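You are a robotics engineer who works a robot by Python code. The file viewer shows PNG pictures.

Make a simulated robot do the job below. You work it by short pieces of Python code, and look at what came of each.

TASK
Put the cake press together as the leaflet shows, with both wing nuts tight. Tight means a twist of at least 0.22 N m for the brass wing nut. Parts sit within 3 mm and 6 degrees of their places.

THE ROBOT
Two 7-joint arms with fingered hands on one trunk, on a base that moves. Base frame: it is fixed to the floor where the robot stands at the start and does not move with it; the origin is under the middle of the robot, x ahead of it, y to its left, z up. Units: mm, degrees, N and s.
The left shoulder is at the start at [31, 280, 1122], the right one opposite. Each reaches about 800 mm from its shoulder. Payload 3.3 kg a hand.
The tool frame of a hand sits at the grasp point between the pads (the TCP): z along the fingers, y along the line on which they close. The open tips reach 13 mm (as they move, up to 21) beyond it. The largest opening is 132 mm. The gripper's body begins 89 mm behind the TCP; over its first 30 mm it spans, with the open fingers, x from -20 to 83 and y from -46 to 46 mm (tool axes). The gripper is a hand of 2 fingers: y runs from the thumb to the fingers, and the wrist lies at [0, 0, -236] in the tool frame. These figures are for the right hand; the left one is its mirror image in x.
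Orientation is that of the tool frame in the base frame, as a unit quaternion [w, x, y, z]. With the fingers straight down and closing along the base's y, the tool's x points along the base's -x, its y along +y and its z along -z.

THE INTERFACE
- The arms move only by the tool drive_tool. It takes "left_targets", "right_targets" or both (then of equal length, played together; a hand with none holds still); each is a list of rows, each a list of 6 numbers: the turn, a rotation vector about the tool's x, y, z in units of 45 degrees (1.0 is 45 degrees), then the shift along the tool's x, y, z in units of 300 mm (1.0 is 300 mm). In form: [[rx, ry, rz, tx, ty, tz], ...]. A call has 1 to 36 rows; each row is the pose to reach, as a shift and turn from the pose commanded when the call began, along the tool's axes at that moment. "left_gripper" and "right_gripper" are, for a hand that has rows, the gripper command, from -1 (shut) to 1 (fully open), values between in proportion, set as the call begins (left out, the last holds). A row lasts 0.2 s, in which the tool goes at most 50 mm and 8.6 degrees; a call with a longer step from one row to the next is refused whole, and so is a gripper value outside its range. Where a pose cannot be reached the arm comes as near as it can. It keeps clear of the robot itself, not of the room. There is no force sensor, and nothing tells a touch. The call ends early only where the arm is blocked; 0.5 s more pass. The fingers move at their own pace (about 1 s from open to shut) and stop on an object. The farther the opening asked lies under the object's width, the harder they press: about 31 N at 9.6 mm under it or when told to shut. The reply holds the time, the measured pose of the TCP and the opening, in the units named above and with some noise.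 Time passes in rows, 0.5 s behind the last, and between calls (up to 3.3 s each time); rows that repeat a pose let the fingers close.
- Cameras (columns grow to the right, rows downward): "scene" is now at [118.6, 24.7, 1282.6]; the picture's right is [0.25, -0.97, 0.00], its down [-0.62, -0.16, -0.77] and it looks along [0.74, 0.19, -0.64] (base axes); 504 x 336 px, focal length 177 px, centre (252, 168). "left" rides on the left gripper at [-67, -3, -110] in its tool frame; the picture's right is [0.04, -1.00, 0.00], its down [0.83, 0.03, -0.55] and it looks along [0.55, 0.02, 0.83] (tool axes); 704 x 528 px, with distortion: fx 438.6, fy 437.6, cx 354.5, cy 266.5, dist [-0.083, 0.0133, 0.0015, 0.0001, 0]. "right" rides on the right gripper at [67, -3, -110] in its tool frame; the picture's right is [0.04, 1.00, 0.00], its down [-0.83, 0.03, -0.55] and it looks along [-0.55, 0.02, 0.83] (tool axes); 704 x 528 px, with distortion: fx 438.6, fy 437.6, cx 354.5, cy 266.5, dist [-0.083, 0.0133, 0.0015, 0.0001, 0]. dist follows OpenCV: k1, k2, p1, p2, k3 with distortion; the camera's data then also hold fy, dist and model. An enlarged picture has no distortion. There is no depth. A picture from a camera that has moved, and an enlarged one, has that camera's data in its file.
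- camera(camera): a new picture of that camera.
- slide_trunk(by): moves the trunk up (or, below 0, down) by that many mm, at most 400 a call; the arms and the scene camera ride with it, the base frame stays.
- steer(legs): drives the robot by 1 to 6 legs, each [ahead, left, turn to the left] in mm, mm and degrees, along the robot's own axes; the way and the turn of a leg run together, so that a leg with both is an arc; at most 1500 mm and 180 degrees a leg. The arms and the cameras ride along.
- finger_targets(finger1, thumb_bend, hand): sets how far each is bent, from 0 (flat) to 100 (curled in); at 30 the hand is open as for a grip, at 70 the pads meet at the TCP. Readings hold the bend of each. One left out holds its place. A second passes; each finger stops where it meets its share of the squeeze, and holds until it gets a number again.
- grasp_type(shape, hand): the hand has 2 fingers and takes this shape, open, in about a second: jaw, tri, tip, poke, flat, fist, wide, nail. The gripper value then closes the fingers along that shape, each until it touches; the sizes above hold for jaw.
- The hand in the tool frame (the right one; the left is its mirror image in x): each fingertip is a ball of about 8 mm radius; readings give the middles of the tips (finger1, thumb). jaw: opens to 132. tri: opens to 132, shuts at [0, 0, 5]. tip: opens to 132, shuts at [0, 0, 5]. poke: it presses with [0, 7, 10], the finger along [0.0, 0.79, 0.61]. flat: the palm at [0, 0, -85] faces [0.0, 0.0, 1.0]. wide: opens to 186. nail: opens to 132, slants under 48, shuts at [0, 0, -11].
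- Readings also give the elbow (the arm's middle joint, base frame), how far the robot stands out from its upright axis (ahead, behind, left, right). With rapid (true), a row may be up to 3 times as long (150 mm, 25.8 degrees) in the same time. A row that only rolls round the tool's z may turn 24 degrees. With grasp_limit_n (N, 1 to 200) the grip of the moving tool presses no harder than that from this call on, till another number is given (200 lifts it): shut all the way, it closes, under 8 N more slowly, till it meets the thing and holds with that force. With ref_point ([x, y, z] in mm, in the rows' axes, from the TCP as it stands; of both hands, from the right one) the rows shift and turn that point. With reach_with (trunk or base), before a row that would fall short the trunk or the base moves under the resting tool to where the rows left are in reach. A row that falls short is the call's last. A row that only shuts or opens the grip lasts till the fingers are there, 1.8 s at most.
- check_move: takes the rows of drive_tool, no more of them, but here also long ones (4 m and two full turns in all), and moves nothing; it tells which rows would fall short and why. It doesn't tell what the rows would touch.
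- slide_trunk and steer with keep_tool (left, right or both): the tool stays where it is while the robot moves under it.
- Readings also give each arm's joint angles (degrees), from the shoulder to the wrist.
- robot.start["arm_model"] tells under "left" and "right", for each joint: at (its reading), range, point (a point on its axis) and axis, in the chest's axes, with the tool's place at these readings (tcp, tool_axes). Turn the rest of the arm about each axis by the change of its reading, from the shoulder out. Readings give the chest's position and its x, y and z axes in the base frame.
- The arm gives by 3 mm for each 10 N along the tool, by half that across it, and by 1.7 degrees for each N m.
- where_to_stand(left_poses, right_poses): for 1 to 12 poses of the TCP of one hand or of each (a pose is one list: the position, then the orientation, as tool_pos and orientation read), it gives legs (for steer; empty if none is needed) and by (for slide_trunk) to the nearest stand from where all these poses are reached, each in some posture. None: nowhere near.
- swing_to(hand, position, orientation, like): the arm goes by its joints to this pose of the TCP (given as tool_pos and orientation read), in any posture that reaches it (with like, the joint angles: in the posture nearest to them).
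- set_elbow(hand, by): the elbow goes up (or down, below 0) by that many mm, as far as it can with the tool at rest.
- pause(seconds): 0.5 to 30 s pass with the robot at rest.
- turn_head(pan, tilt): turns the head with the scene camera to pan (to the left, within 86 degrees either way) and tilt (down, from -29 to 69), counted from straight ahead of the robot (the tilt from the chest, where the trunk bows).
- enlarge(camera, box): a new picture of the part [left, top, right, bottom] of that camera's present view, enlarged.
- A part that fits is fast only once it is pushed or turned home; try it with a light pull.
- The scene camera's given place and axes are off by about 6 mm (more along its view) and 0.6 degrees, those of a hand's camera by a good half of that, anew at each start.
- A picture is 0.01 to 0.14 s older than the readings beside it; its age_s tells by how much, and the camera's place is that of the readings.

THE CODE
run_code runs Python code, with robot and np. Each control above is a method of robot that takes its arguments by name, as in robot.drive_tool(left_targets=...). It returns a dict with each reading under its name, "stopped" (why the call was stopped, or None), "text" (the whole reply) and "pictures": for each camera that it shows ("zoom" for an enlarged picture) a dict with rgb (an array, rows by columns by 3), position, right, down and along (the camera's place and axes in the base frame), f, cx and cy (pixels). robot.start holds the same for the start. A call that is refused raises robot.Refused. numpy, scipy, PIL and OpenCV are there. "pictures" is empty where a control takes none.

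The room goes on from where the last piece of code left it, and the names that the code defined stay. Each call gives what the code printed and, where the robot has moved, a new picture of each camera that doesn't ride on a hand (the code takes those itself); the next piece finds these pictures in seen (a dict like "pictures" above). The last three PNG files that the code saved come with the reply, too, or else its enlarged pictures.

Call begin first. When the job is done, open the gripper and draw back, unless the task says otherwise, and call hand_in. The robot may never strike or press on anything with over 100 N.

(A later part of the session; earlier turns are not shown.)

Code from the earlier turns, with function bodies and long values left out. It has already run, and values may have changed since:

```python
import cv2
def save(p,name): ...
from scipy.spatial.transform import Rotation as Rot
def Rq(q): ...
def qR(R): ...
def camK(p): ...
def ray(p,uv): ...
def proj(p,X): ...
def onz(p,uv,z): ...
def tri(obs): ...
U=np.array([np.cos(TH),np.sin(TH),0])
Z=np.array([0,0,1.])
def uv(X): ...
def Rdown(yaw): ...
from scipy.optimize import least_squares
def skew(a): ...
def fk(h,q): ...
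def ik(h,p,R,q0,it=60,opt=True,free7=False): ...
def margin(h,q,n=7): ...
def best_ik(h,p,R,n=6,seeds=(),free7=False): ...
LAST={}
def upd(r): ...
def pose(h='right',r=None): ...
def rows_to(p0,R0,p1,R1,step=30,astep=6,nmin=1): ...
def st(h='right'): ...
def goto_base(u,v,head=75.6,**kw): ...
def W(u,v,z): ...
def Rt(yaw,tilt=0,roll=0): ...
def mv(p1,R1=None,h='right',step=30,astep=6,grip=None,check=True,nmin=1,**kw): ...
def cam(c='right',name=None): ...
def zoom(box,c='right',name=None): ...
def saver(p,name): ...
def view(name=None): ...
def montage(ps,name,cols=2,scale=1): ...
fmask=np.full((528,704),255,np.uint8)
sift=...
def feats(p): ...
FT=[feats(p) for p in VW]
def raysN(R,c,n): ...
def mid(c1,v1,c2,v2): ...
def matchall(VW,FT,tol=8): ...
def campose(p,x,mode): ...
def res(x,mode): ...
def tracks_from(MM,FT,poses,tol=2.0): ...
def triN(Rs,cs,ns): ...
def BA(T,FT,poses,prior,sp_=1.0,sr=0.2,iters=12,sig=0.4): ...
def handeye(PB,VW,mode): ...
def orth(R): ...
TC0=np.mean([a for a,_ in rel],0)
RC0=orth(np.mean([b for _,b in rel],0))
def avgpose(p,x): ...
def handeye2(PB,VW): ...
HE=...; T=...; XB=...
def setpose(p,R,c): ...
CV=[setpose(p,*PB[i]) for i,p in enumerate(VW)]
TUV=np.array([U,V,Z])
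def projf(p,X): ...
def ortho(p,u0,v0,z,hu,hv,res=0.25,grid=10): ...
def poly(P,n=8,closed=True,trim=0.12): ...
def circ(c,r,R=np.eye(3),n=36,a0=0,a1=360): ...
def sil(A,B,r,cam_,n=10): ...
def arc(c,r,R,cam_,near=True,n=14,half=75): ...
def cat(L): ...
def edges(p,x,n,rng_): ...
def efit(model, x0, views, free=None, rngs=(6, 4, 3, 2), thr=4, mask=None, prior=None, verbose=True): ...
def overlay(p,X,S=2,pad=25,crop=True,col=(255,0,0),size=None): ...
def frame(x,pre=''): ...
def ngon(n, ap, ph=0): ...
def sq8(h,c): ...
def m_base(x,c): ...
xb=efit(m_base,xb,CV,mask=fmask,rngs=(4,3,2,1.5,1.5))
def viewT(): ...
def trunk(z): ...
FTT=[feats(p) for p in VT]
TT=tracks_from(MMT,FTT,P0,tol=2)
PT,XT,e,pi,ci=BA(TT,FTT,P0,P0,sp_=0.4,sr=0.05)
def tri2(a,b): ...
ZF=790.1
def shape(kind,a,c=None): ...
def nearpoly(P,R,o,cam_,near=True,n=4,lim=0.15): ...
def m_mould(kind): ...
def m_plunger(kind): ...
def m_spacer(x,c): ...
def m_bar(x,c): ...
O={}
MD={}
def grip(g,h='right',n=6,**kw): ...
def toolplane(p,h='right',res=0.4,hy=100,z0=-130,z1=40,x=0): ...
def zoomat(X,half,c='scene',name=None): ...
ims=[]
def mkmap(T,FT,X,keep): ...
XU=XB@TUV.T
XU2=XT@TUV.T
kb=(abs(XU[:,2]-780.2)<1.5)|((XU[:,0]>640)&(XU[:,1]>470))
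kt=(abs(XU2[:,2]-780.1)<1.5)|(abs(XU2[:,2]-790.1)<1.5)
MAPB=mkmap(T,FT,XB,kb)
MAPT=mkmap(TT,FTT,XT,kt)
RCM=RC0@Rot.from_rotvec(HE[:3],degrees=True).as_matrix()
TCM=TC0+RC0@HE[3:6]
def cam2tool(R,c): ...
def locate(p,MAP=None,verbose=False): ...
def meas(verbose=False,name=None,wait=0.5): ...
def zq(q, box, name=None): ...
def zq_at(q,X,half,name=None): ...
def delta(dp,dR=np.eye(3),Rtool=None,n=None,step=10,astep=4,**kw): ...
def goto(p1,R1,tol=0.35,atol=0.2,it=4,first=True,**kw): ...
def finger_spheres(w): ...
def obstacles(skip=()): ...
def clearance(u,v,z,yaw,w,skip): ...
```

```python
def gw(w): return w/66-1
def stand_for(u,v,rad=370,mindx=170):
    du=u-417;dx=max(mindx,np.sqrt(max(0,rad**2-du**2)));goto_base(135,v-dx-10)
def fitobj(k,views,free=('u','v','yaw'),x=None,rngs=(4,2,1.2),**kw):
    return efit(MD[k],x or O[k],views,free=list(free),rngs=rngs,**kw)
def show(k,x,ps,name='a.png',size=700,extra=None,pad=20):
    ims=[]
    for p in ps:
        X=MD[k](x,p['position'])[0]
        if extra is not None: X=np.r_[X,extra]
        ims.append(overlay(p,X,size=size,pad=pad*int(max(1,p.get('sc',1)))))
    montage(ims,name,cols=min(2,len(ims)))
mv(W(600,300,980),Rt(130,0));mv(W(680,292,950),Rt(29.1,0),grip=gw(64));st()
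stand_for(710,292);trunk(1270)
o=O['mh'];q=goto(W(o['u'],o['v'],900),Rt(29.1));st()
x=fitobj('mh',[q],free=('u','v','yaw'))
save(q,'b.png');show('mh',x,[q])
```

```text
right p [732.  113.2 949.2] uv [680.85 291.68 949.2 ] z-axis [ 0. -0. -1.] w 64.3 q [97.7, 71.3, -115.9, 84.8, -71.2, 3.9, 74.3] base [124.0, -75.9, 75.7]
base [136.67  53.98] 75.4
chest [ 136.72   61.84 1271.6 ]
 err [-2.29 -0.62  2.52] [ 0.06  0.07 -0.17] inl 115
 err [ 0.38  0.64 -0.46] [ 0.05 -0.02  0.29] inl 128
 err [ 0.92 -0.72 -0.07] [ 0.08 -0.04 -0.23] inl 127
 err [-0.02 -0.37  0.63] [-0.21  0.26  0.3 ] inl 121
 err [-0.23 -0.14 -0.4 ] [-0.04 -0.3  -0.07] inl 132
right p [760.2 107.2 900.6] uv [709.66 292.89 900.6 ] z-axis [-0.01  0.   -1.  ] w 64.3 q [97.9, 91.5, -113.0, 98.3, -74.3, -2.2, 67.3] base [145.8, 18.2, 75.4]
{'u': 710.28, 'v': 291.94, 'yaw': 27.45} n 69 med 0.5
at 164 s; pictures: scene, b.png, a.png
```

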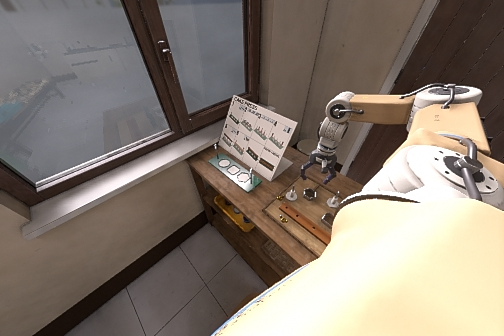

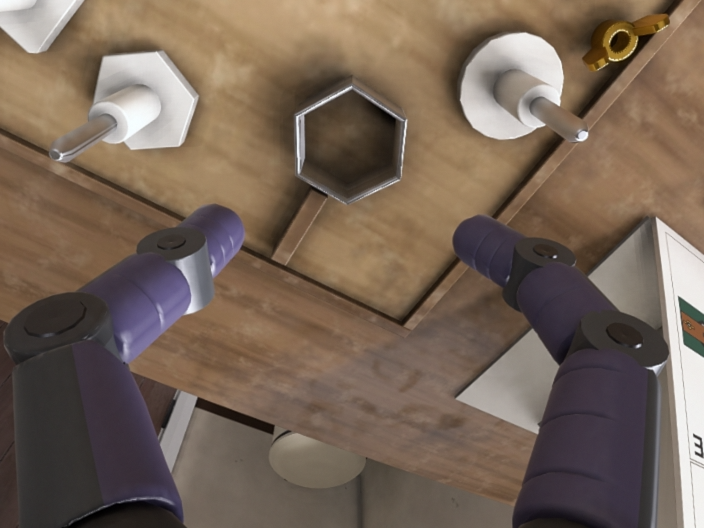

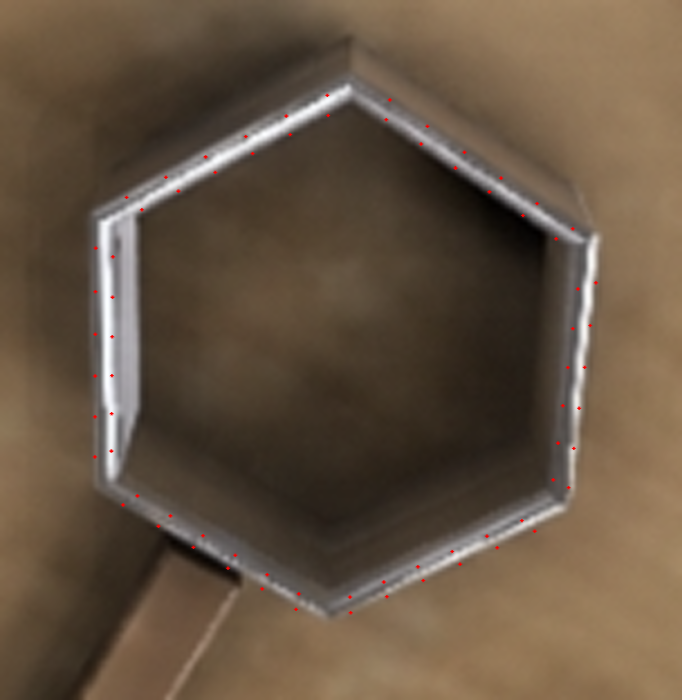

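```python
def fkpose():
    a,B,_,_=fk('right',LAST['right_joint angles']);C=np.array(LAST['chest axes']).T
    return np.array(LAST['chest position'])+C@a,C@B
R_=Rt(29.1);t_=W(o['u'],o['v'],900)
def rep(tag):
    q=meas();t,R=q['true'];t2,R2=pose();t3,R3=fkpose();t4,R4=cam2tool(*campose(cam(),HE,'cam'))
    rv=lambda R:uv(Rot.from_matrix(R@R_.T).as_rotvec(degrees=True))
    print(tag,'vis',uv(t-t_),rv(R),'read',uv(t2-t_),'cam',uv(t4-t_),'fk',uv(t3-t_),LAST['chest position'])
rep('rest');rep('rest')
for i in range(3): delta([0,0,0]);rep('null')
for i in range(3): delta(0.5*U);rep('+.5u')
for i in range(3): delta(-0.5*U);rep('-.5u')
for i in range(3): delta(-2*Z);rep('-2z ')
```

```text
rest vis [0.24 0.14 0.45] [0.03 0.3  0.04] read [-0.04  0.83  0.6 ] cam [0.34 0.32 0.27] fk [-0.06 -2.07  2.64] [147.7, 25.5, 1272.6]
rest vis [0.18 0.02 0.4 ] [0.08 0.26 0.05] read [-0.04  0.83  0.6 ] cam [0.34 0.32 0.27] fk [-0.06 -2.07  2.64] [147.7, 25.5, 1272.6]
null vis [0.19 0.05 0.36] [0.08 0.26 0.05] read [-0.04  0.83  0.6 ] cam [0.34 0.32 0.27] fk [-0.06 -2.07  2.64] [147.7, 25.5, 1272.6]
null vis [0.21 0.06 0.35] [0.08 0.26 0.05] read [-0.04  0.83  0.6 ] cam [0.34 0.32 0.27] fk [-0.06 -2.07  2.64] [147.7, 25.5, 1272.6]
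null vis [0.18 0.01 0.42] [0.08 0.27 0.04] read [-0.04  0.83  0.6 ] cam [0.34 0.32 0.27] fk [-0.06 -2.07  2.64] [147.7, 25.5, 1272.6]
+.5u vis [0.18 0.04 0.38] [0.08 0.26 0.05] read [-0.04  0.83  0.6 ] cam [0.34 0.32 0.27] fk [-0.06 -2.07  2.64] [147.7, 25.5, 1272.6]
+.5u vis [0.16 0.04 0.37] [0.08 0.26 0.05] read [-0.04  0.83  0.6 ] cam [0.33 0.32 0.27] fk [-0.06 -2.07  2.64] [147.7, 25.5, 1272.6]
+.5u vis [ 1.01 -0.48  0.71] [0.1  0.23 0.04] read [-0.86 -0.    0.7 ] cam [ 0.99 -2.1  -0.03] fk [ 0.8  -2.47  2.96] [147.7, 25.5, 1272.6]
-.5u vis [ 1.04 -0.52  0.66] [0.12 0.25 0.07] read [-0.86 -0.    0.7 ] cam [ 0.99 -2.1  -0.03] fk [ 0.8  -2.47  2.96] [147.7, 25.5, 1272.6]
-.5u vis [-0.04  0.19  0.31] [0.08 0.27 0.06] read [-0.68  0.87  0.3 ] cam [ 0.35 -0.95  0.29] fk [-0.12 -2.18  2.27] [147.7, 25.5, 1272.6]
-.5u vis [-0.    0.11  0.27] [0.09 0.28 0.06] read [-0.65  0.78  0.3 ] cam [ 0.35 -0.95  0.29] fk [-0.12 -2.18  2.27] [147.7, 25.5, 1272.6]
-2z  vis [-0.48 -0.1  -2.36] [0.07 0.26 0.05] read [ 0.4  -0.09 -1.8 ] cam [-1.01 -0.29 -1.45] fk [-0.48 -2.43 -0.29] [147.7, 25.5, 1272.6]
-2z  vis [-0.39  0.14 -4.11] [0.11 0.23 0.05] read [-0.67 -0.36 -3.4 ] cam [-0.81 -0.72 -4.52] fk [-0.4  -1.37 -1.67] [147.7, 25.5, 1272.6]
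-2z  vis [-0.17 -1.02 -5.79] [0.09 0.25 0.05] read [-1.63 -1.02 -6.1 ] cam [ 0.31 -0.94 -5.86] fk [-0.17 -2.82 -3.27] [147.7, 25.5, 1272.6]
at 176 s; pictures: scene
```

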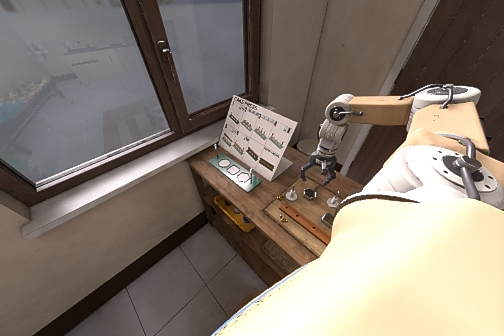

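```python
def goto(p1,R1,tol=0.5,atol=0.35,it=5,first=True,gain=0.8,ztol=None,quiet=False,**kw):
    if first: mv(p1,R1,**kw)
    for i in range(it+1):
        q=meas();t,R=q['true'];e=p1-t;a=Rot.from_matrix(R1@R.T).as_rotvec(degrees=True)
        done=(np.hypot(*e[:2])<tol and abs(e[2])<(ztol or 1.5*tol) and abs(a).max()<atol) or i==it
        if done or not quiet: print(' err',uv(e),uv(a),'inl',q['inl'])
        if done: break
        delta(e*gain,Rot.from_rotvec(a*gain,degrees=True).as_matrix(),R)
    return q
q=goto(W(710,292,840),Rt(28.6),step=20)
z=zq_at(q,W(710,292,805),130,'b.png')
q=goto(W(710,292,811),Rt(28.6),step=10)
save(q,'a.png')
```

```text
err [-0.73 -0.66 -0.29] [-0.11 -0.25 -0.56] inl 59
 err [-0.07 -0.11 -0.74] [ 0.37  0.06 -0.07] inl 61
 err [-1.14  0.2   0.31] [0.02 0.33 0.45] inl 66
 err [ 0.34 -0.2  -0.14] [-0.2  -0.08 -0.09] inl 58
 err [-0.94  0.53  2.14] [-0.2  -0.1  -0.06] inl 33
 err [-0.15  0.77  0.25] [0.2  0.2  0.03] inl 32
 err [-0.25  0.6  -0.01] [-0.14 -0.19 -0.07] inl 28
 err [ 0.57 -0.09 -0.36] [ 0.25  0.15 -0.09] inl 29
 err [-0.32  0.35 -0.53] [ 0.02 -0.24 -0.11] inl 27
at 186 s; pictures: scene, b.png, a.png
```

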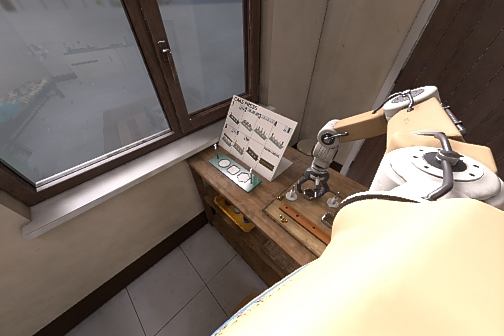

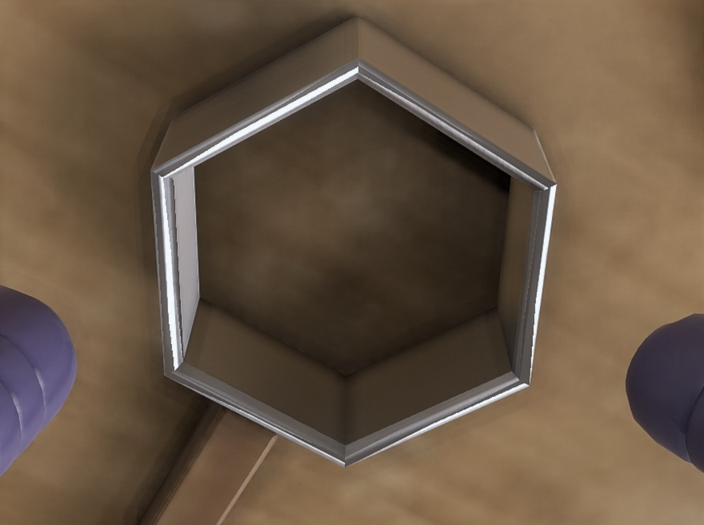

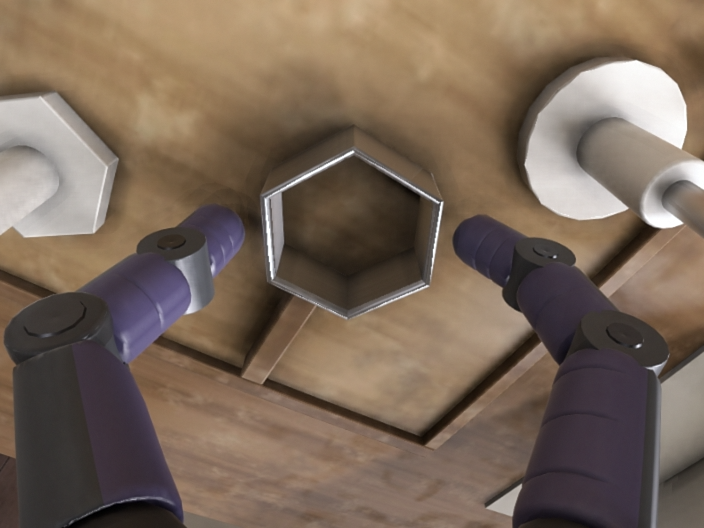

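```python
def m_mould2(kind):
    def m(x,c):
        o,R=frame(x);cl=R.T@(c-o);H=x['H'];L=[]
        Po=shape(kind,x['a'],x.get('c',0));Pi=shape(kind,x['a']-x['t'],x.get('c',0)-0.586*x['t']);N=len(Po)
        vis=x.get('_vis')
        for i in range(N):
            j=(i+1)%N;n=3 if np.linalg.norm(Po[i]-Po[j])<15 else 10
            if kind=='sq' and i%2: n=2
            e=Po[j]-Po[i];nn=np.array([e[1],-e[0],0]);nn/=np.linalg.norm(nn)
            f=vis[i] if vis is not None else nn@(cl-Po[i])>0
            seg=lambda P,z:poly(np.array([P[i]+[0,0,z],P[j]+[0,0,z]])@R.T+o,n,False)
            L+=[seg(Po,0),seg(Pi,H-x['ch'])] if f else [seg(Po,H-0.2),seg(Pi,0)]
        return cat(L)
    return m
q0=q;z0=zq_at(q,W(710,292,801),130)
MD['mh']=m_mould2('hex');O['mh'].update(t=2,ch=1.5,H=22,a=25.4)
x=fitobj('mh',[z,z0],free=('u','v','yaw','a','t','H','ch'),rngs=(3,2,1,1),thr=2)
O['mh']=x
print(grip(-1,grasp_limit_n=15,n=7))
q1=meas();z1=zq_at(q1,W(710,292,801),130)
x1=fitobj('mh',[z1],rngs=(4,2,1,1),thr=2)
delta(8*Z,step=4);delta(30*Z,step=10)
q2=meas();t2,R2=q2['true']
def carry(x,true0,true1):
    o,R=frame(x);t0,R0=true0;t1,R1=true1;D=R1@R0.T;return setframe(x,t1+D@(o-t0),D@R)
def setframe(x,o,R):
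    y=dict(x);y['u'],y['v'],y['z']=map(float,uv(o));y['yaw'],y['ry'],y['rx']=map(float,Rot.from_matrix(TUV@R).as_euler('ZYX',degrees=True));return y
x2=carry(x1,q1['true'],q2['true']);print({k:round(x2[k],2) for k in('u','v','z','yaw','rx','ry')})
z2=zq_at(q2,frame(x2)[0]+11*Z,130)
SIX=('u','v','z','yaw','rx','ry')
x2=fitobj('mh',[z2],x=x2,free=SIX,rngs=(4,2,1,1),thr=2)
show('mh',x,[z0],'a.png');show('mh',x2,[z2],'b.png');print(LAST['right_width'],LAST['right_fingertips'])
```

```text
{'u': 709.92, 'v': 291.65, 'yaw': 28.92, 'a': 25.72, 't': 2.64, 'H': 21.58, 'ch': 2.2} n 229 med 0.17
(46.3, [[0.9, 30.7, 4.8], [-0.5, -31.0, 3.7]], [56.0, 56.0])
{'u': 709.85, 'v': 292.11, 'yaw': 28.87} n 113 med 0.25
{'u': 709.91, 'v': 292.94, 'z': 827.62, 'yaw': 28.8, 'rx': 0.02, 'ry': -0.05}
{'u': 710.16, 'v': 293.13, 'z': 826.59, 'yaw': 29.47, 'rx': 0.5, 'ry': -0.82} n 108 med 0.26
46.3 [[0.9, 30.7, 4.8], [-0.5, -31.0, 3.7]]
at 191 s; pictures: scene, a.png, b.png
```

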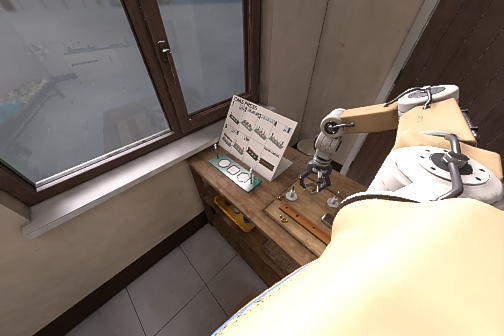

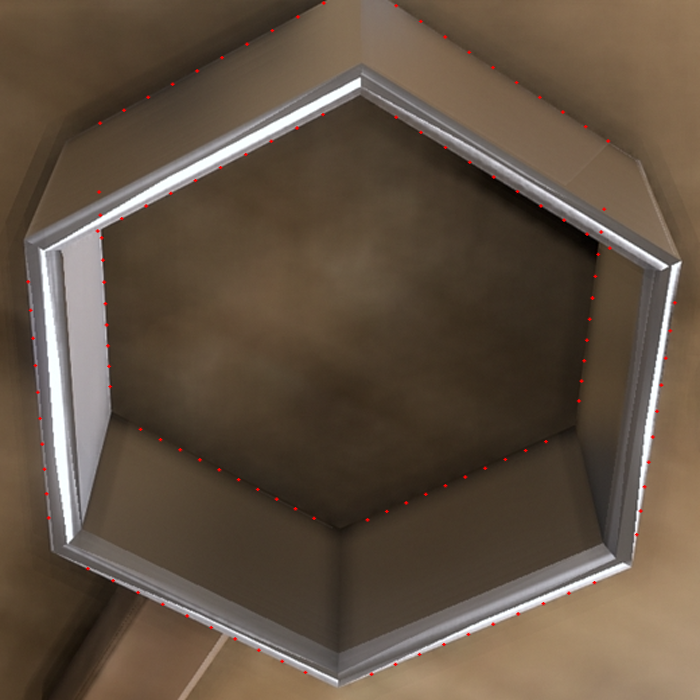

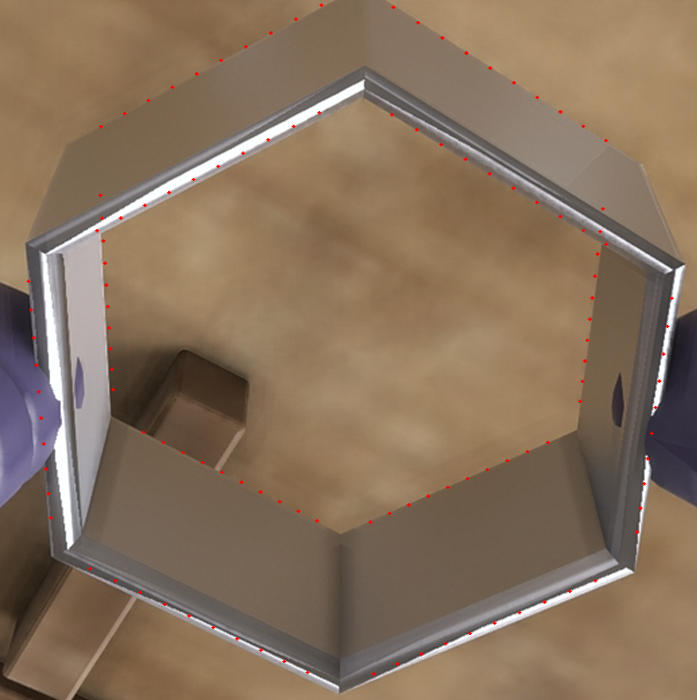

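```python
def seat(y,dz=0,yaw=0):
    o,R=frame(xb);return o+y*R[:,1]+dz*Z,R@Rot.from_euler('z',yaw,degrees=True).as_matrix()
def tool_for(x,true,o1,R1):
    o,R=frame(x);t,Rt_=true;D=R1@R.T;return o1+D@(t-o),D@Rt_
x2=fitobj('mh',[z2],x=carry(x1,q1['true'],q2['true']),free=SIX,rngs=(1.2,1,1),thr=2,prior=dict(rx=(0,0.5),ry=(0,0.5)))
HOLD=(x2,q2['true'])
mv(W(710,292,950),step=20);mv(W(572,350,960),Rt(61))
goto_base(135,235);st()
t,R=tool_for(*HOLD,*seat(-74.2,45,60));print(uv(t),uv(R[:,2]))
mv(t+90*Z,R);q=goto(t,R,step=15,tol=0.8)
x=carry(*HOLD,q['true']);z=zq_at(q,frame(x)[0],170)
x=fitobj('mh',[z],x=x,free=SIX,rngs=(2,1,1),thr=2,prior=dict(rx=(x['rx'],0.5),ry=(x['ry'],0.5)))
show('mh',x,[z,q],extra=m_base(xb,q['position'])[0])
```

```text
{'u': 709.88, 'v': 293.03, 'z': 827.31, 'yaw': 28.97, 'rx': -0.12, 'ry': -0.05} n 108 med 0.16
base [134.99 237.84] 75.6
right p [683.9 372.7 961. ] uv [569.73 531.07 961.  ] z-axis [ 0.  0. -1.] w 45.7 q [128.8, 65.3, -148.0, 118.7, -63.4, 2.7, 75.5] base [189.9, 196.8, 75.6]
[575.12 579.41 859.08] [-0.01 -0.   -1.  ]
 err [-1.34  0.84 -0.17] [ 0.1  -0.01 -0.08] inl 224
 err [ 0.15 -0.81 -0.68] [ 0.13 -0.02 -0.1 ] inl 221
 err [-0.07  0.2   0.54] [ 0.13 -0.05  0.4 ] inl 225
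 err [ 0.19 -0.23  0.27] [-0.18  0.31 -0.09] inl 227
{'u': 574.4, 'v': 580.14, 'z': 837.06, 'yaw': 60.98, 'rx': -0.04, 'ry': -0.47} n 117 med 0.24
at 204 s; pictures: scene, a.png
```

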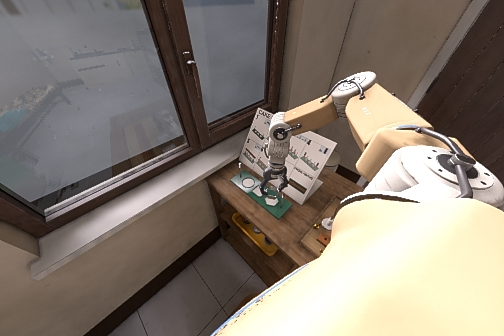

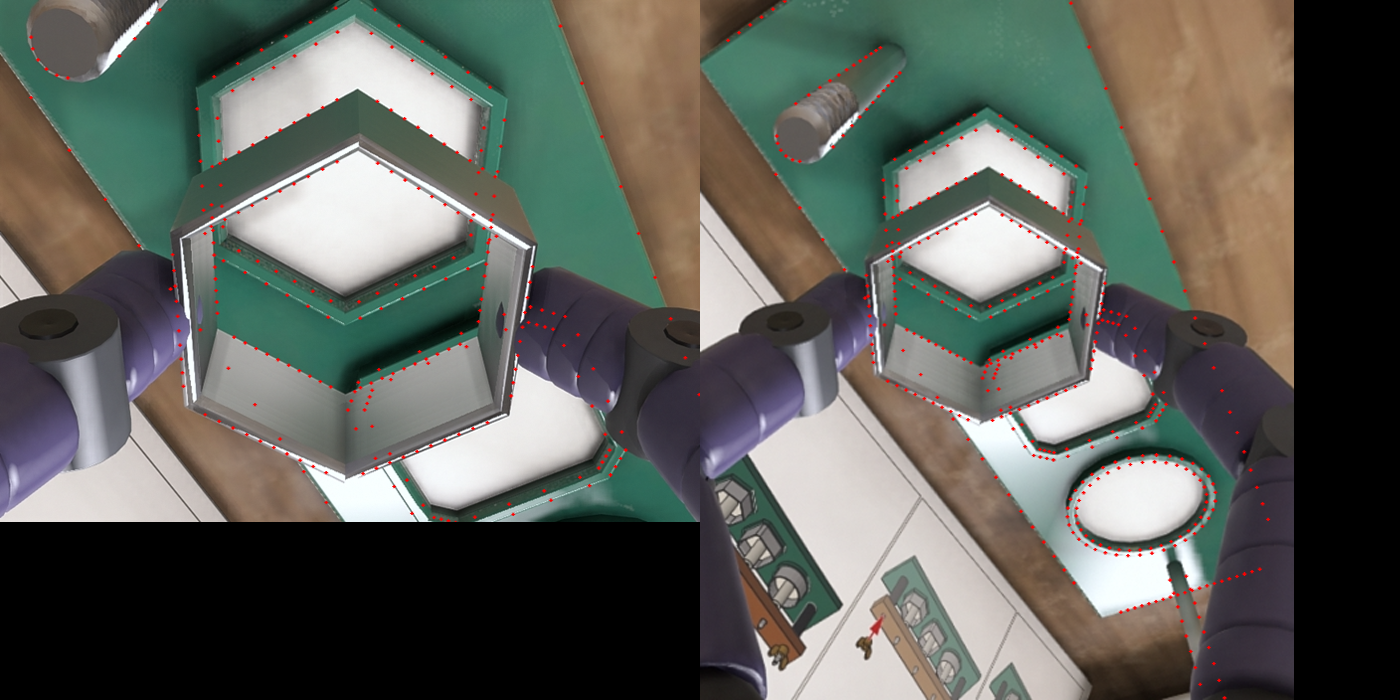

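```python
HOLD=(x,q['true'])
t,R=tool_for(*HOLD,*seat(-74.2,8,60));q=goto(t,R,step=10,tol=0.4,it=7,quiet=True)
x=carry(*HOLD,q['true']);z=zq_at(q,frame(x)[0]+8*Z,140)
x=fitobj('mh',[z],x=x,free=SIX,rngs=(1.5,1,1),thr=2,prior=dict(rx=(x['rx'],0.5),ry=(x['ry'],0.5)))
print('seat',uv(seat(-74.2)[0]));show('mh',x,[z],'a.png',extra=m_base(xb,q['position'])[0])
t,R=tool_for(*HOLD,*seat(-74.2,0.3,60));delta(t-q['true'][0],step=2)
q=meas();x=carry(*HOLD,q['true']);print({k:round(x[k],2) for k in SIX});z=zq_at(q,frame(x)[0]+8*Z,140)
x=fitobj('mh',[z],x=x,free=SIX,rngs=(1.5,1,1),thr=2,prior=dict(rx=(x['rx'],0.5),ry=(x['ry'],0.5)))
show('mh',x,[z],'b.png',extra=m_base(xb,q['position'])[0])
```

```text
err [ 0.82 -0.1   0.17] [-0.12  0.11  0.09] inl 116
{'u': 573.61, 'v': 579.77, 'z': 800.51, 'yaw': 61.12, 'rx': -0.34, 'ry': -0.04} n 116 med 0.18
seat [574.45 579.63 792.54]
{'u': 575.26, 'v': 579.41, 'z': 792.84, 'yaw': 61.0, 'rx': -0.02, 'ry': -0.23}
{'u': 575.42, 'v': 579.19, 'z': 792.97, 'yaw': 61.05, 'rx': -0.93, 'ry': -0.18} n 107 med 0.17
at 214 s; pictures: scene, a.png, b.png
```

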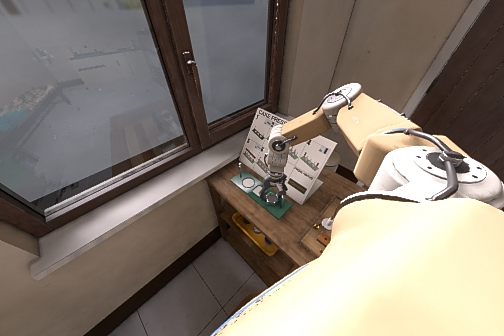

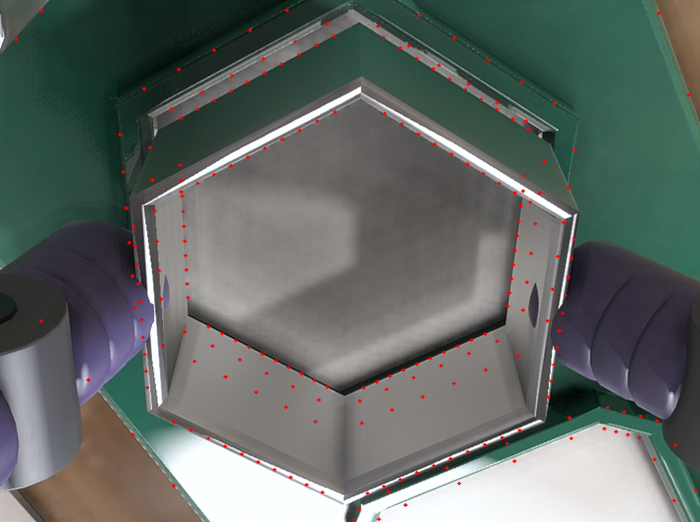

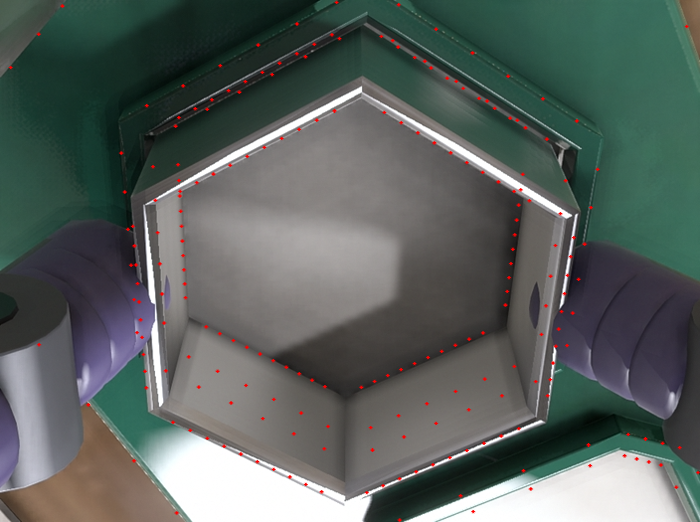

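```python
def creep(t,tol=0.4,it=10,stepmax=0.35,zt=0.6):
    for i in range(it):
        q=meas();e=t-q['true'][0]
        if np.hypot(*e[:2])<tol and abs(e[2])<zt: break
        d=e*0.6;n=np.linalg.norm(d)
        delta(d*min(1,max(stepmax,0.5*np.linalg.norm(e))/n))
    print(' creep',i,uv(e));return q
t,R=tool_for(*HOLD,*seat(-74.2,0.0,60));q=creep(t)
print(grip(gw(66)))
delta(10*Z,step=5);delta(50*Z,step=15)
q=meas();x=carry(*HOLD,(t,R));x.update(z=792.7,rx=0,ry=0);z=zq_at(q,frame(x)[0]+8*Z,130)
MD['mh_top']=m_mould('hex')
x=fitobj('mh',[z],x=x,free=('u','v','yaw'),rngs=(2,1,1),thr=2);O['mh']=x
show('mh',x,[z],'a.png',extra=m_base(xb,q['position'])[0])
```

```text
creep 2 [-0.2  -0.22  0.04]
(65.9, [[0.6, 41.4, 5.2], [0.7, -42.0, 4.9]], [50.0, 50.0])
{'u': 574.62, 'v': 579.61, 'yaw': 61.13} n 118 med 0.2
at 221 s; pictures: scene, a.png
```

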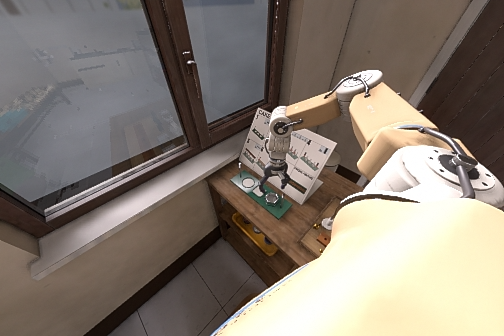

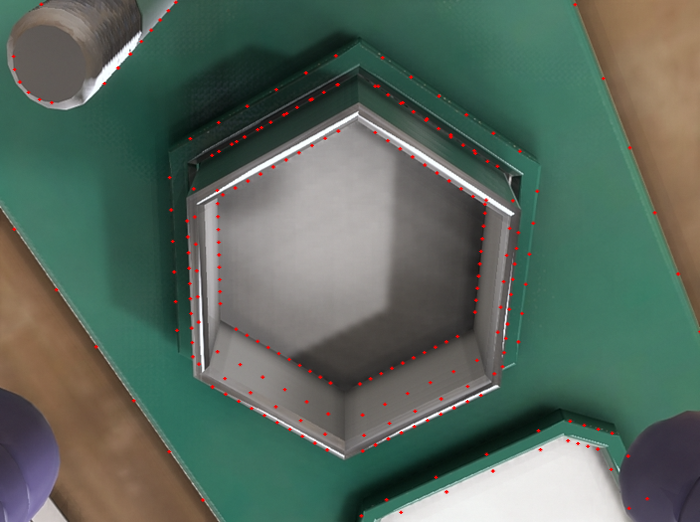

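```python
def up(z,step=20):
    t,R=pose();mv(np.r_[t[:2],z],step=step)
def rel_target(u,v,z,yaw,rad=370,mindx=170):
    # move the hand (at transit height) to u and yaw, then drive the base so that it arrives over (u,v)
    du=u-417;dx=max(mindx,np.sqrt(max(0,rad**2-du**2)));return v-dx-10
def travel(u,v,yaw,z=950,rad=375,mindx=170,grip=None):
    vc=rel_target(u,v,z,yaw,rad,mindx);vb=uv(np.r_[LAST['robot x, y, heading'][:2],0])[1]
    t=uv(pose()[0]);
    if t[2]<z-3: up(z)
    if u>620 and t[1]>430:   # leave the leaflet first
        goto_base(135,vc);vb=vc
        mv(W(u,v,z),Rt(yaw),grip=grip)
    else:
        mv(W(u,vb+v-vc,z),Rt(yaw),grip=grip);goto_base(135,vc)
    st()
o=O['ms'];travel(o['u'],o['v'],86.1,grip=gw(60))
MD['ms']=m_mould2('sq');O['ms'].update(t=2.64,ch=2.2,H=21.6,a=24.1)
q=goto(W(o['u'],o['v'],885),Rt(86.1),tol=1,quiet=True);za=zq_at(q,frame(o)[0]+10*Z,100)
q=goto(W(o['u'],o['v'],840),Rt(86.1),tol=1,step=15,quiet=True);zb=zq_at(q,frame(o)[0]+10*Z,125)
x=fitobj('ms',[za,zb],free=('u','v','yaw','a','t','c'),rngs=(3,2,1,1),thr=2);O['ms']=x
show('ms',x,[zb],'a.png');save(q,'b.png')
```

```text
base [ 132.62 -134.13] 75.3
right p [676.9  -2.7 951.7] uv [656.31 165.72 951.7 ] z-axis [-0.   -0.01 -1.  ] w 59.4 q [108.9, 78.1, -119.4, 99.2, -78.5, 1.9, 24.0] base [95.2, -162.6, 75.3]
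 err [-0.36 -0.7   1.09] [-0.22  0.02 -0.02] inl 113
 err [ 0.09  0.74 -0.02] [ 0.11 -0.08 -0.32] inl 38
{'u': 656.04, 'v': 166.06, 'yaw': -4.09, 'a': 23.92, 't': 2.3, 'c': 4.96} n 182 med 0.29
at 231 s; pictures: scene, a.png, b.png
```

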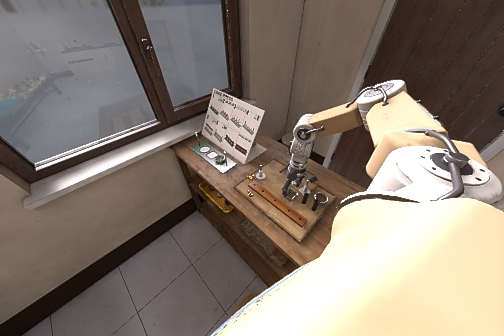

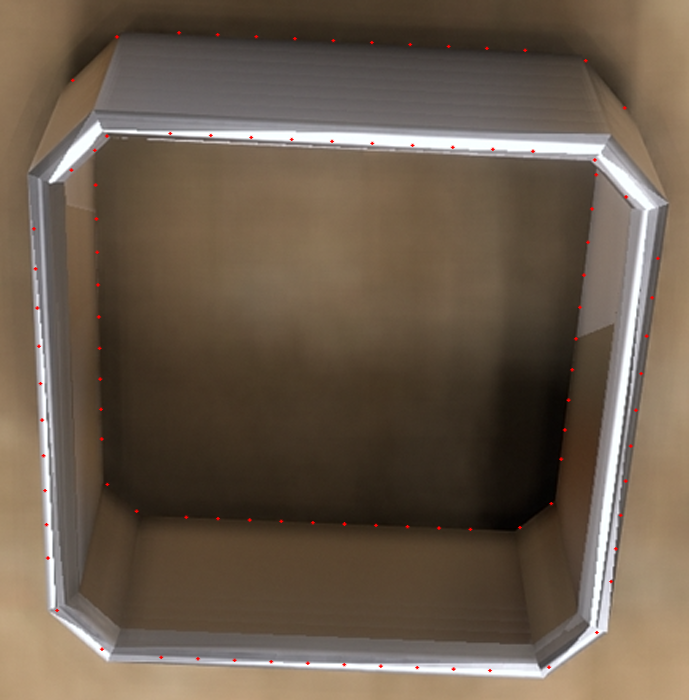

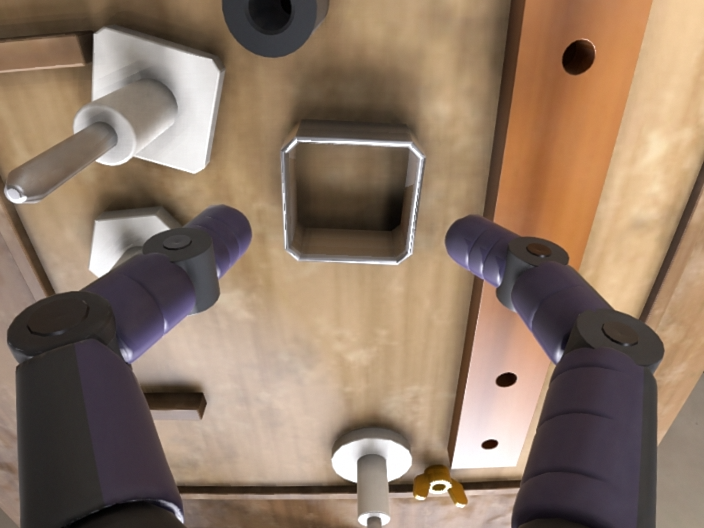

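```python
O['ms'].update(t=2.64,a=24.15,v=166.3)
def pick(k,yaw,zg,force,zoff=10,half=125,free=('u','v','yaw'),lift=30,rngs=(2,1,1)):
    o=O[k];q=goto(W(o['u'],o['v'],zg),Rt(yaw),tol=0.7,step=10,quiet=True)
    print(grip(-1,grasp_limit_n=force,n=7))
    q1=meas();z1=zq_at(q1,frame(o)[0]+zoff*Z,half)
    x1=fitobj(k,[z1],free=free,rngs=rngs,thr=2)
    delta(8*Z,step=4);delta((lift-8)*Z,step=10)
    q2=meas();x2=carry(x1,q1['true'],q2['true']);print({k:round(x2[k],2) for k in SIX})
    z2=zq_at(q2,frame(x2)[0]+zoff*Z,half)
    fr=[f for f in SIX if f!='yaw' or 'yaw' in free]
    x2=fitobj(k,[z2],x=x2,free=fr,rngs=(1.2,1,1),thr=2,prior=dict(rx=(x2['rx'],0.4),ry=(x2['ry'],0.4)))
    montage([overlay(z1,MD[k](x1,z1['position'])[0],crop=False,S=1),overlay(z2,MD[k](x2,z2['position'])[0],crop=False,S=1)],'a.png')
    print('width',LAST['right_width'],LAST['right_fingertips'])
    return x2,q2['true']
O['ms']=fitobj('ms',[za,zb],free=('u','v','yaw','a'),rngs=(1.2,1),thr=2)
HOLD=pick('ms',86,811,12)
```

```text
{'u': 655.96, 'v': 166.2, 'yaw': -4.07, 'a': 24.12} n 184 med 0.3
 err [ 0.28 -0.13  0.42] [-0.26  0.14  0.09] inl 13
(43.6, [[0.2, 28.6, 5.0], [-0.3, -30.4, 4.4]], [57.0, 57.0])
{'u': 655.62, 'v': 166.32, 'yaw': -3.97} n 88 med 0.34
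{'u': 654.87, 'v': 166.91, 'z': 820.37, 'yaw': -3.97, 'rx': 0.05, 'ry': -0.11}
{'u': 654.69, 'v': 166.71, 'z': 820.64, 'yaw': -4.09, 'rx': -0.11, 'ry': -0.12} n 81 med 0.11
width 43.6 [[0.2, 28.6, 5.0], [-0.3, -30.4, 4.4]]
at 239 s; pictures: scene, a.png
```

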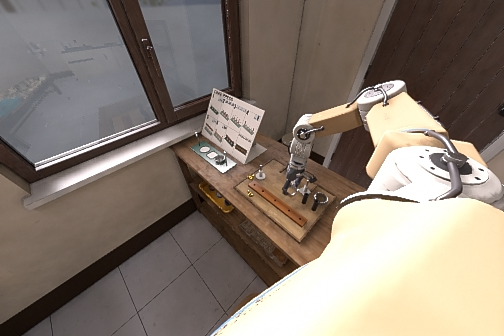

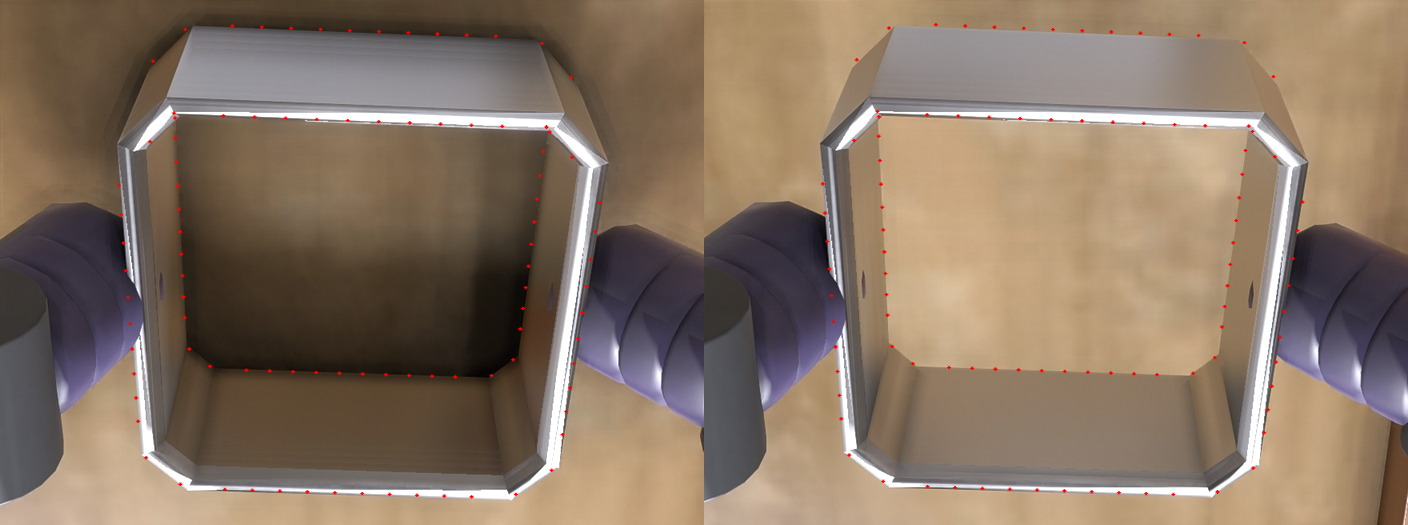

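```python
def refit(k,q,zoff,half,sym=False,rngs=(1.5,1,1),sig=0.4):
    x=carry(*HOLD,q['true']);z=zq_at(q,frame(x)[0]+zoff*Z,half)
    fr=[f for f in SIX if f!='yaw' or not sym]
    x=fitobj(k,[z],x=x,free=fr,rngs=rngs,thr=2,prior=dict(rx=(x['rx'],sig),ry=(x['ry'],sig)))
    return x,z
def hover(k,tgt,heights,zoff=8,half=150,sym=False,extra=None,update=True):
    global HOLD
    ims=[]
    for h in heights:
        t,R=tool_for(*HOLD,tgt[0]+h*Z,tgt[1])
        last=h==heights[-1]
        q=goto(t,R,step=12,tol=0.9,it=3,quiet=True)
        if last: q=creep(t)
        x,z=refit(k,q,zoff,half,sym)
        if update: HOLD=(x,q['true'])
        X=np.r_[MD[k](x,q['position'])[0],m_base(xb,q['position'])[0]]
        if extra is not None: X=np.r_[X,extra(q['position'])]
        ims.append(overlay(z,X,crop=False,S=1))
    print('target',uv(tgt[0]));montage(ims,'a.png');return q
tg=seat(0,0,0);s_=uv(tg[0])
up(950);mv(W(573,210,950),Rt(91));goto_base(135,s_[1]-345);st()
q=hover('ms',tg,[45,8])
```

```text
base [135.43 313.32] 75.9
right p [715.1 496.9 948.6] uv [569.06 659.13 948.6 ] z-axis [-0.   -0.01 -1.  ] w 43.6 q [99.6, 64.6, -111.6, 103.3, -76.3, 0.8, 37.1] base [209.1, 269.8, 75.9]
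 err [-0.14  0.07  0.09] [ 0.21 -0.02 -0.25] inl 179
{'u': 573.22, 'v': 653.73, 'z': 837.41, 'yaw': 1.36, 'rx': -0.32, 'ry': -0.01} n 91 med 0.1
 err [-0.58  0.3   0.36] [-0.16 -0.13  0.21] inl 109
 creep 2 [0.1  0.29 0.39]
{'u': 572.92, 'v': 653.54, 'z': 800.2, 'yaw': 0.83, 'rx': 0.16, 'ry': 0.17} n 91 med 0.13
target [573.07 653.81 792.54]
at 253 s; pictures: scene, a.png
```

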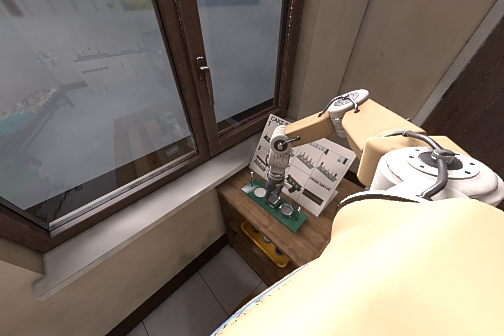

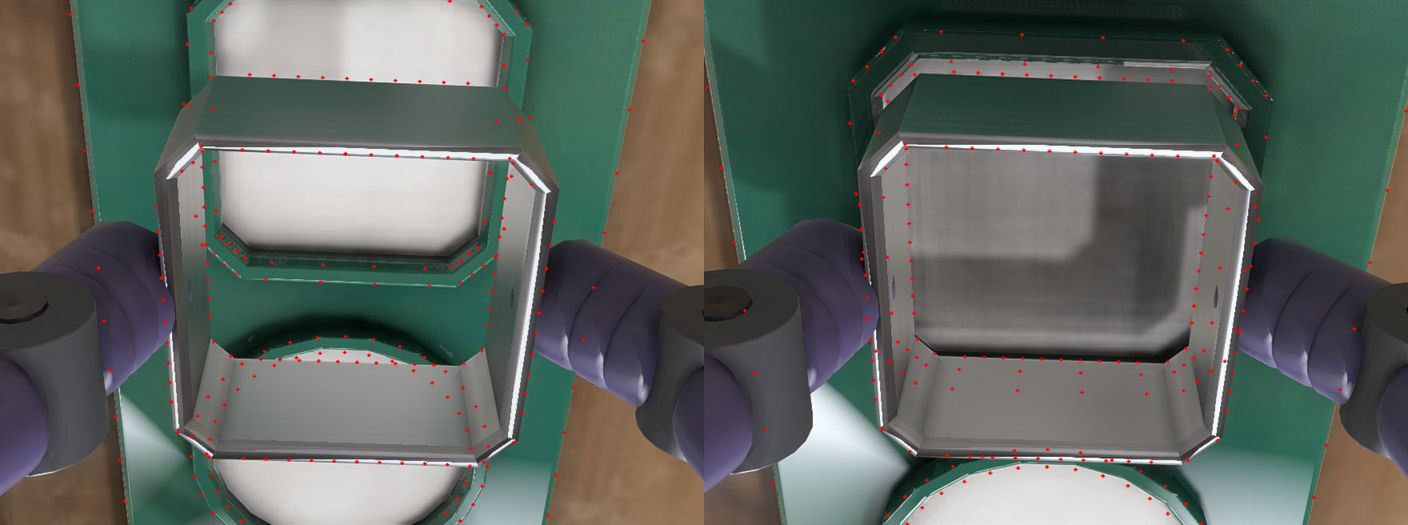

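```python
def setdown(k,tgt,q,wopen,zoff=8,half=140,sym=False,rise=55,step=2):
    t,R=tool_for(*HOLD,tgt[0]+0.3*Z,tgt[1]);delta(t-q['true'][0],step=step)
    q=creep(t-0.3*Z);xp=carry(*HOLD,q['true']);print('pred',{k:round(xp[k],2) for k in SIX})
    x,z=refit(k,q,zoff,half,sym)
    im1=overlay(z,MD[k](x,q['position'])[0],crop=False,S=1)
    if abs(x['z']-tgt[0][2])>1.3 or abs(xp['z']-tgt[0][2])>1.3:
        montage([im1],'a.png',cols=1);print('NOT DOWN');return q
    print(grip(gw(wopen)))
    delta(10*Z,step=5);delta((rise-10)*Z,step=15)
    q=meas();x.update(z=float(tgt[0][2]),rx=0,ry=0);z=zq_at(q,frame(x)[0]+zoff*Z,half)
    x=fitobj(k,[z],x=x,free=('u','v') if sym else('u','v','yaw'),rngs=(2,1,1),thr=2);O[k]=x
    print('target',uv(tgt[0]))
    montage([im1,overlay(z,MD[k](x,q['position'])[0],crop=False,S=1)],'a.png');return q
q=setdown('ms',tg,q,62)
```

```text
creep 6 [-0.19 -0.21 -0.29]
pred {'u': 573.25, 'v': 654.08, 'z': 792.83, 'yaw': 0.81, 'rx': 0.17, 'ry': 0.02}
{'u': 573.23, 'v': 654.45, 'z': 792.7, 'yaw': 0.88, 'rx': 1.04, 'ry': -0.44} n 79 med 0.21
(62.2, [[-0.3, 39.2, 4.7], [-0.3, -39.9, 4.2]], [51.0, 50.0])
{'u': 573.21, 'v': 654.48, 'yaw': 0.74} n 90 med 0.24
target [573.07 653.81 792.54]
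at 264 s; pictures: scene, a.png
```

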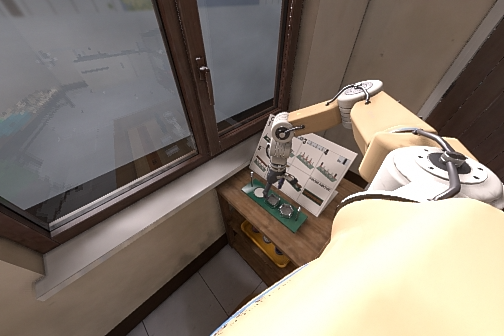

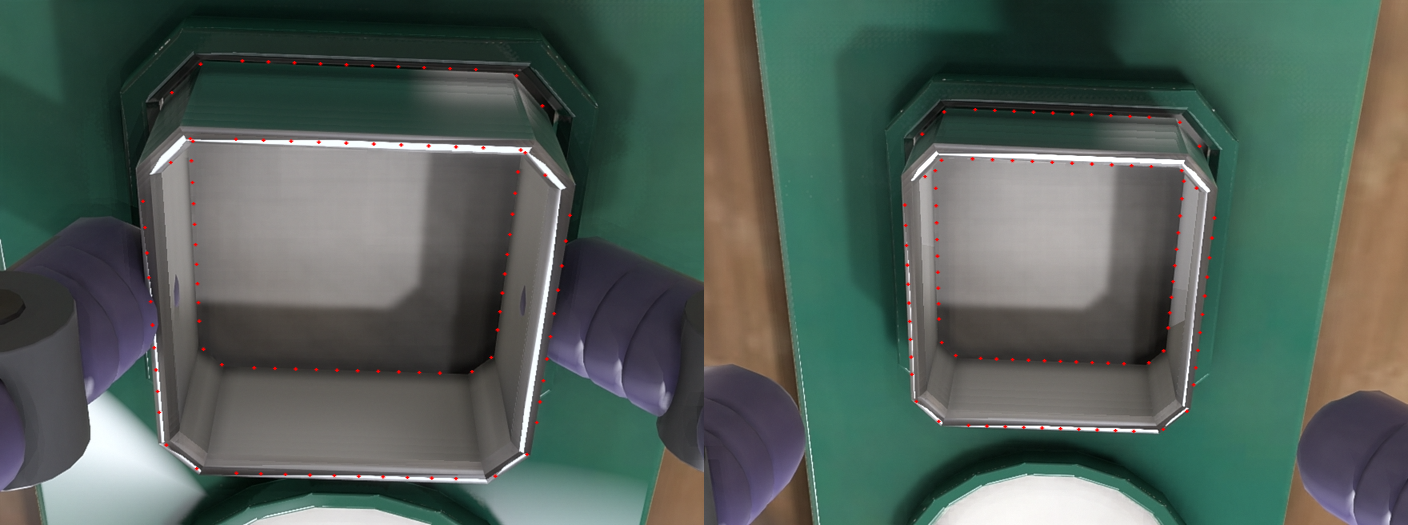

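```python
o=O['mr'];print([(y,clearance(o['u'],o['v'],812,y,64,['mr'])) for y in list(range(40,70,5))+list(range(115,145,4))])
travel(o['u'],o['v'],127,grip=gw(64),mindx=190)
q=goto(W(o['u'],o['v'],890),Rt(127),tol=1,quiet=True);za=zq_at(q,frame(o)[0]+10*Z,100,'a.png');save(q,'b.png')
```

```text
[(40, (3.9, 'rim')), (45, (4.3, 's2')), (50, (2.7, 's2')), (55, (2.3, 's2')), (60, (3.2, 's2')), (65, (5.2, 's2')), (115, (1.0, 's1')), (119, (4.6, 's1')), (123, (8.2, 's1')), (127, (8.6, 'rim')), (131, (7.0, 'rim')), (135, (5.4, 'rim')), (139, (4.2, 'rim')), (143, (3.2, 'rim'))]
base [ 132.06 -148.83] 75.8
right p [ 725.9 -127.4  949.7] uv [734.78  57.13 949.7 ] z-axis [ 0.  0. -1.] w 64.2 q [98.1, 98.9, -104.6, 97.4, -83.0, -2.2, -38.6] base [90.9, -176.7, 75.8]
 err [0.32 0.42 0.44] [0.02 0.04 0.21] inl 89
at 273 s; pictures: scene, a.png, b.png
```

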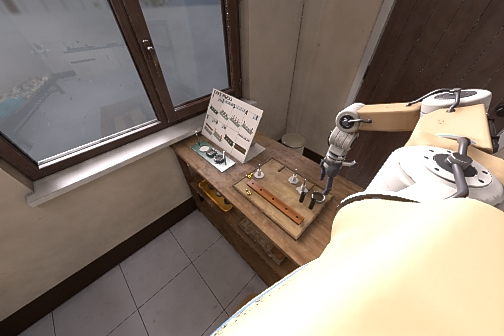

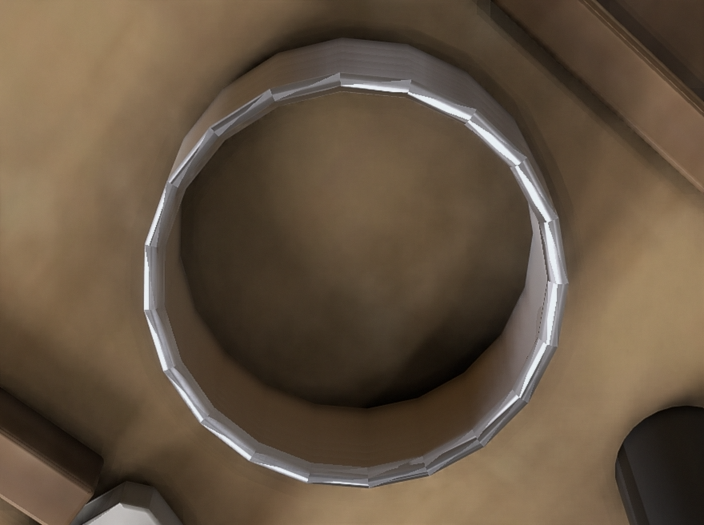

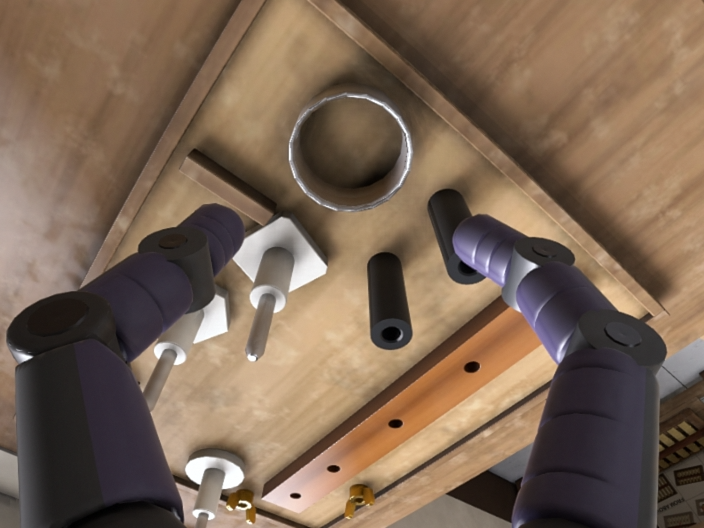

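```python
vs=[(340,73),(411,79),(473,108),(525,160),(557,219),(568,284),(557,348),(527,403),(484,445),(428,474),(369,487),(309,482),(252,459),(202,421),(166,370),(145,309),(146,244),(168,181),(213,128),(271,90)]
P=np.array([uv(onz(za,v,811.7))[:2] for v in vs]);c=P.mean(0);d=P-c;ang=np.degrees(np.arctan2(d[:,1],d[:,0]))
print(c,np.linalg.norm(d,axis=1).mean(),np.round(ang%18,1))
ph=np.degrees(np.angle(np.exp(1j*np.radians(ang*20)).sum()))/20;print('vertex phase',ph)
MD['mr']=m_mould2('rd');O['mr'].update(u=c[0],v=c[1],yaw=ph-9,a=27.6,t=2.64,ch=2.2,H=21.6)
O['mr']=fitobj('mr',[za],free=('u','v','yaw','a'),rngs=(1.5,1,1),thr=2)
def m_rim(x,c):
    o,R=frame(x);return poly(ngon(20,x['a'],0)@R.T+o,3)
best=[]
for y in (0,4.5,9,13.5):
    s_=uv(seat(74.2,5.5)[0]);best.append(efit(m_rim,dict(u=s_[0],v=s_[1],z=s_[2],yaw=y,a=32.5),CV,free=['u','v','yaw','a'],rngs=(1.2,1,1),mask=fmask))
show('mr',O['mr'],[za],'a.png')
```

```text
[732.4   56.91] 27.791333416844292 [6.9 7.1 7.8 6.7 6.7 6.6 6.4 6.5 7.1 6.6 6.9 7.2 7.2 6.9 6.9 6.7 6.8 6.8 6.6 6.8]
vertex phase 6.840585606114402
{'u': 732.47, 'v': 57.0, 'yaw': -1.94, 'a': 27.69} n 119 med 0.17
{'u': 571.63, 'v': 728.02, 'yaw': 1.24, 'a': 32.61} n 1037 med 0.17
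{'u': 571.62, 'v': 728.02, 'yaw': 1.38, 'a': 32.61} n 1039 med 0.17
{'u': 571.62, 'v': 728.09, 'yaw': 7.98, 'a': 32.53} n 1039 med 0.28
{'u': 571.63, 'v': 728.03, 'yaw': 17.74, 'a': 32.6} n 1044 med 0.18
at 273 s; pictures: a.png
```

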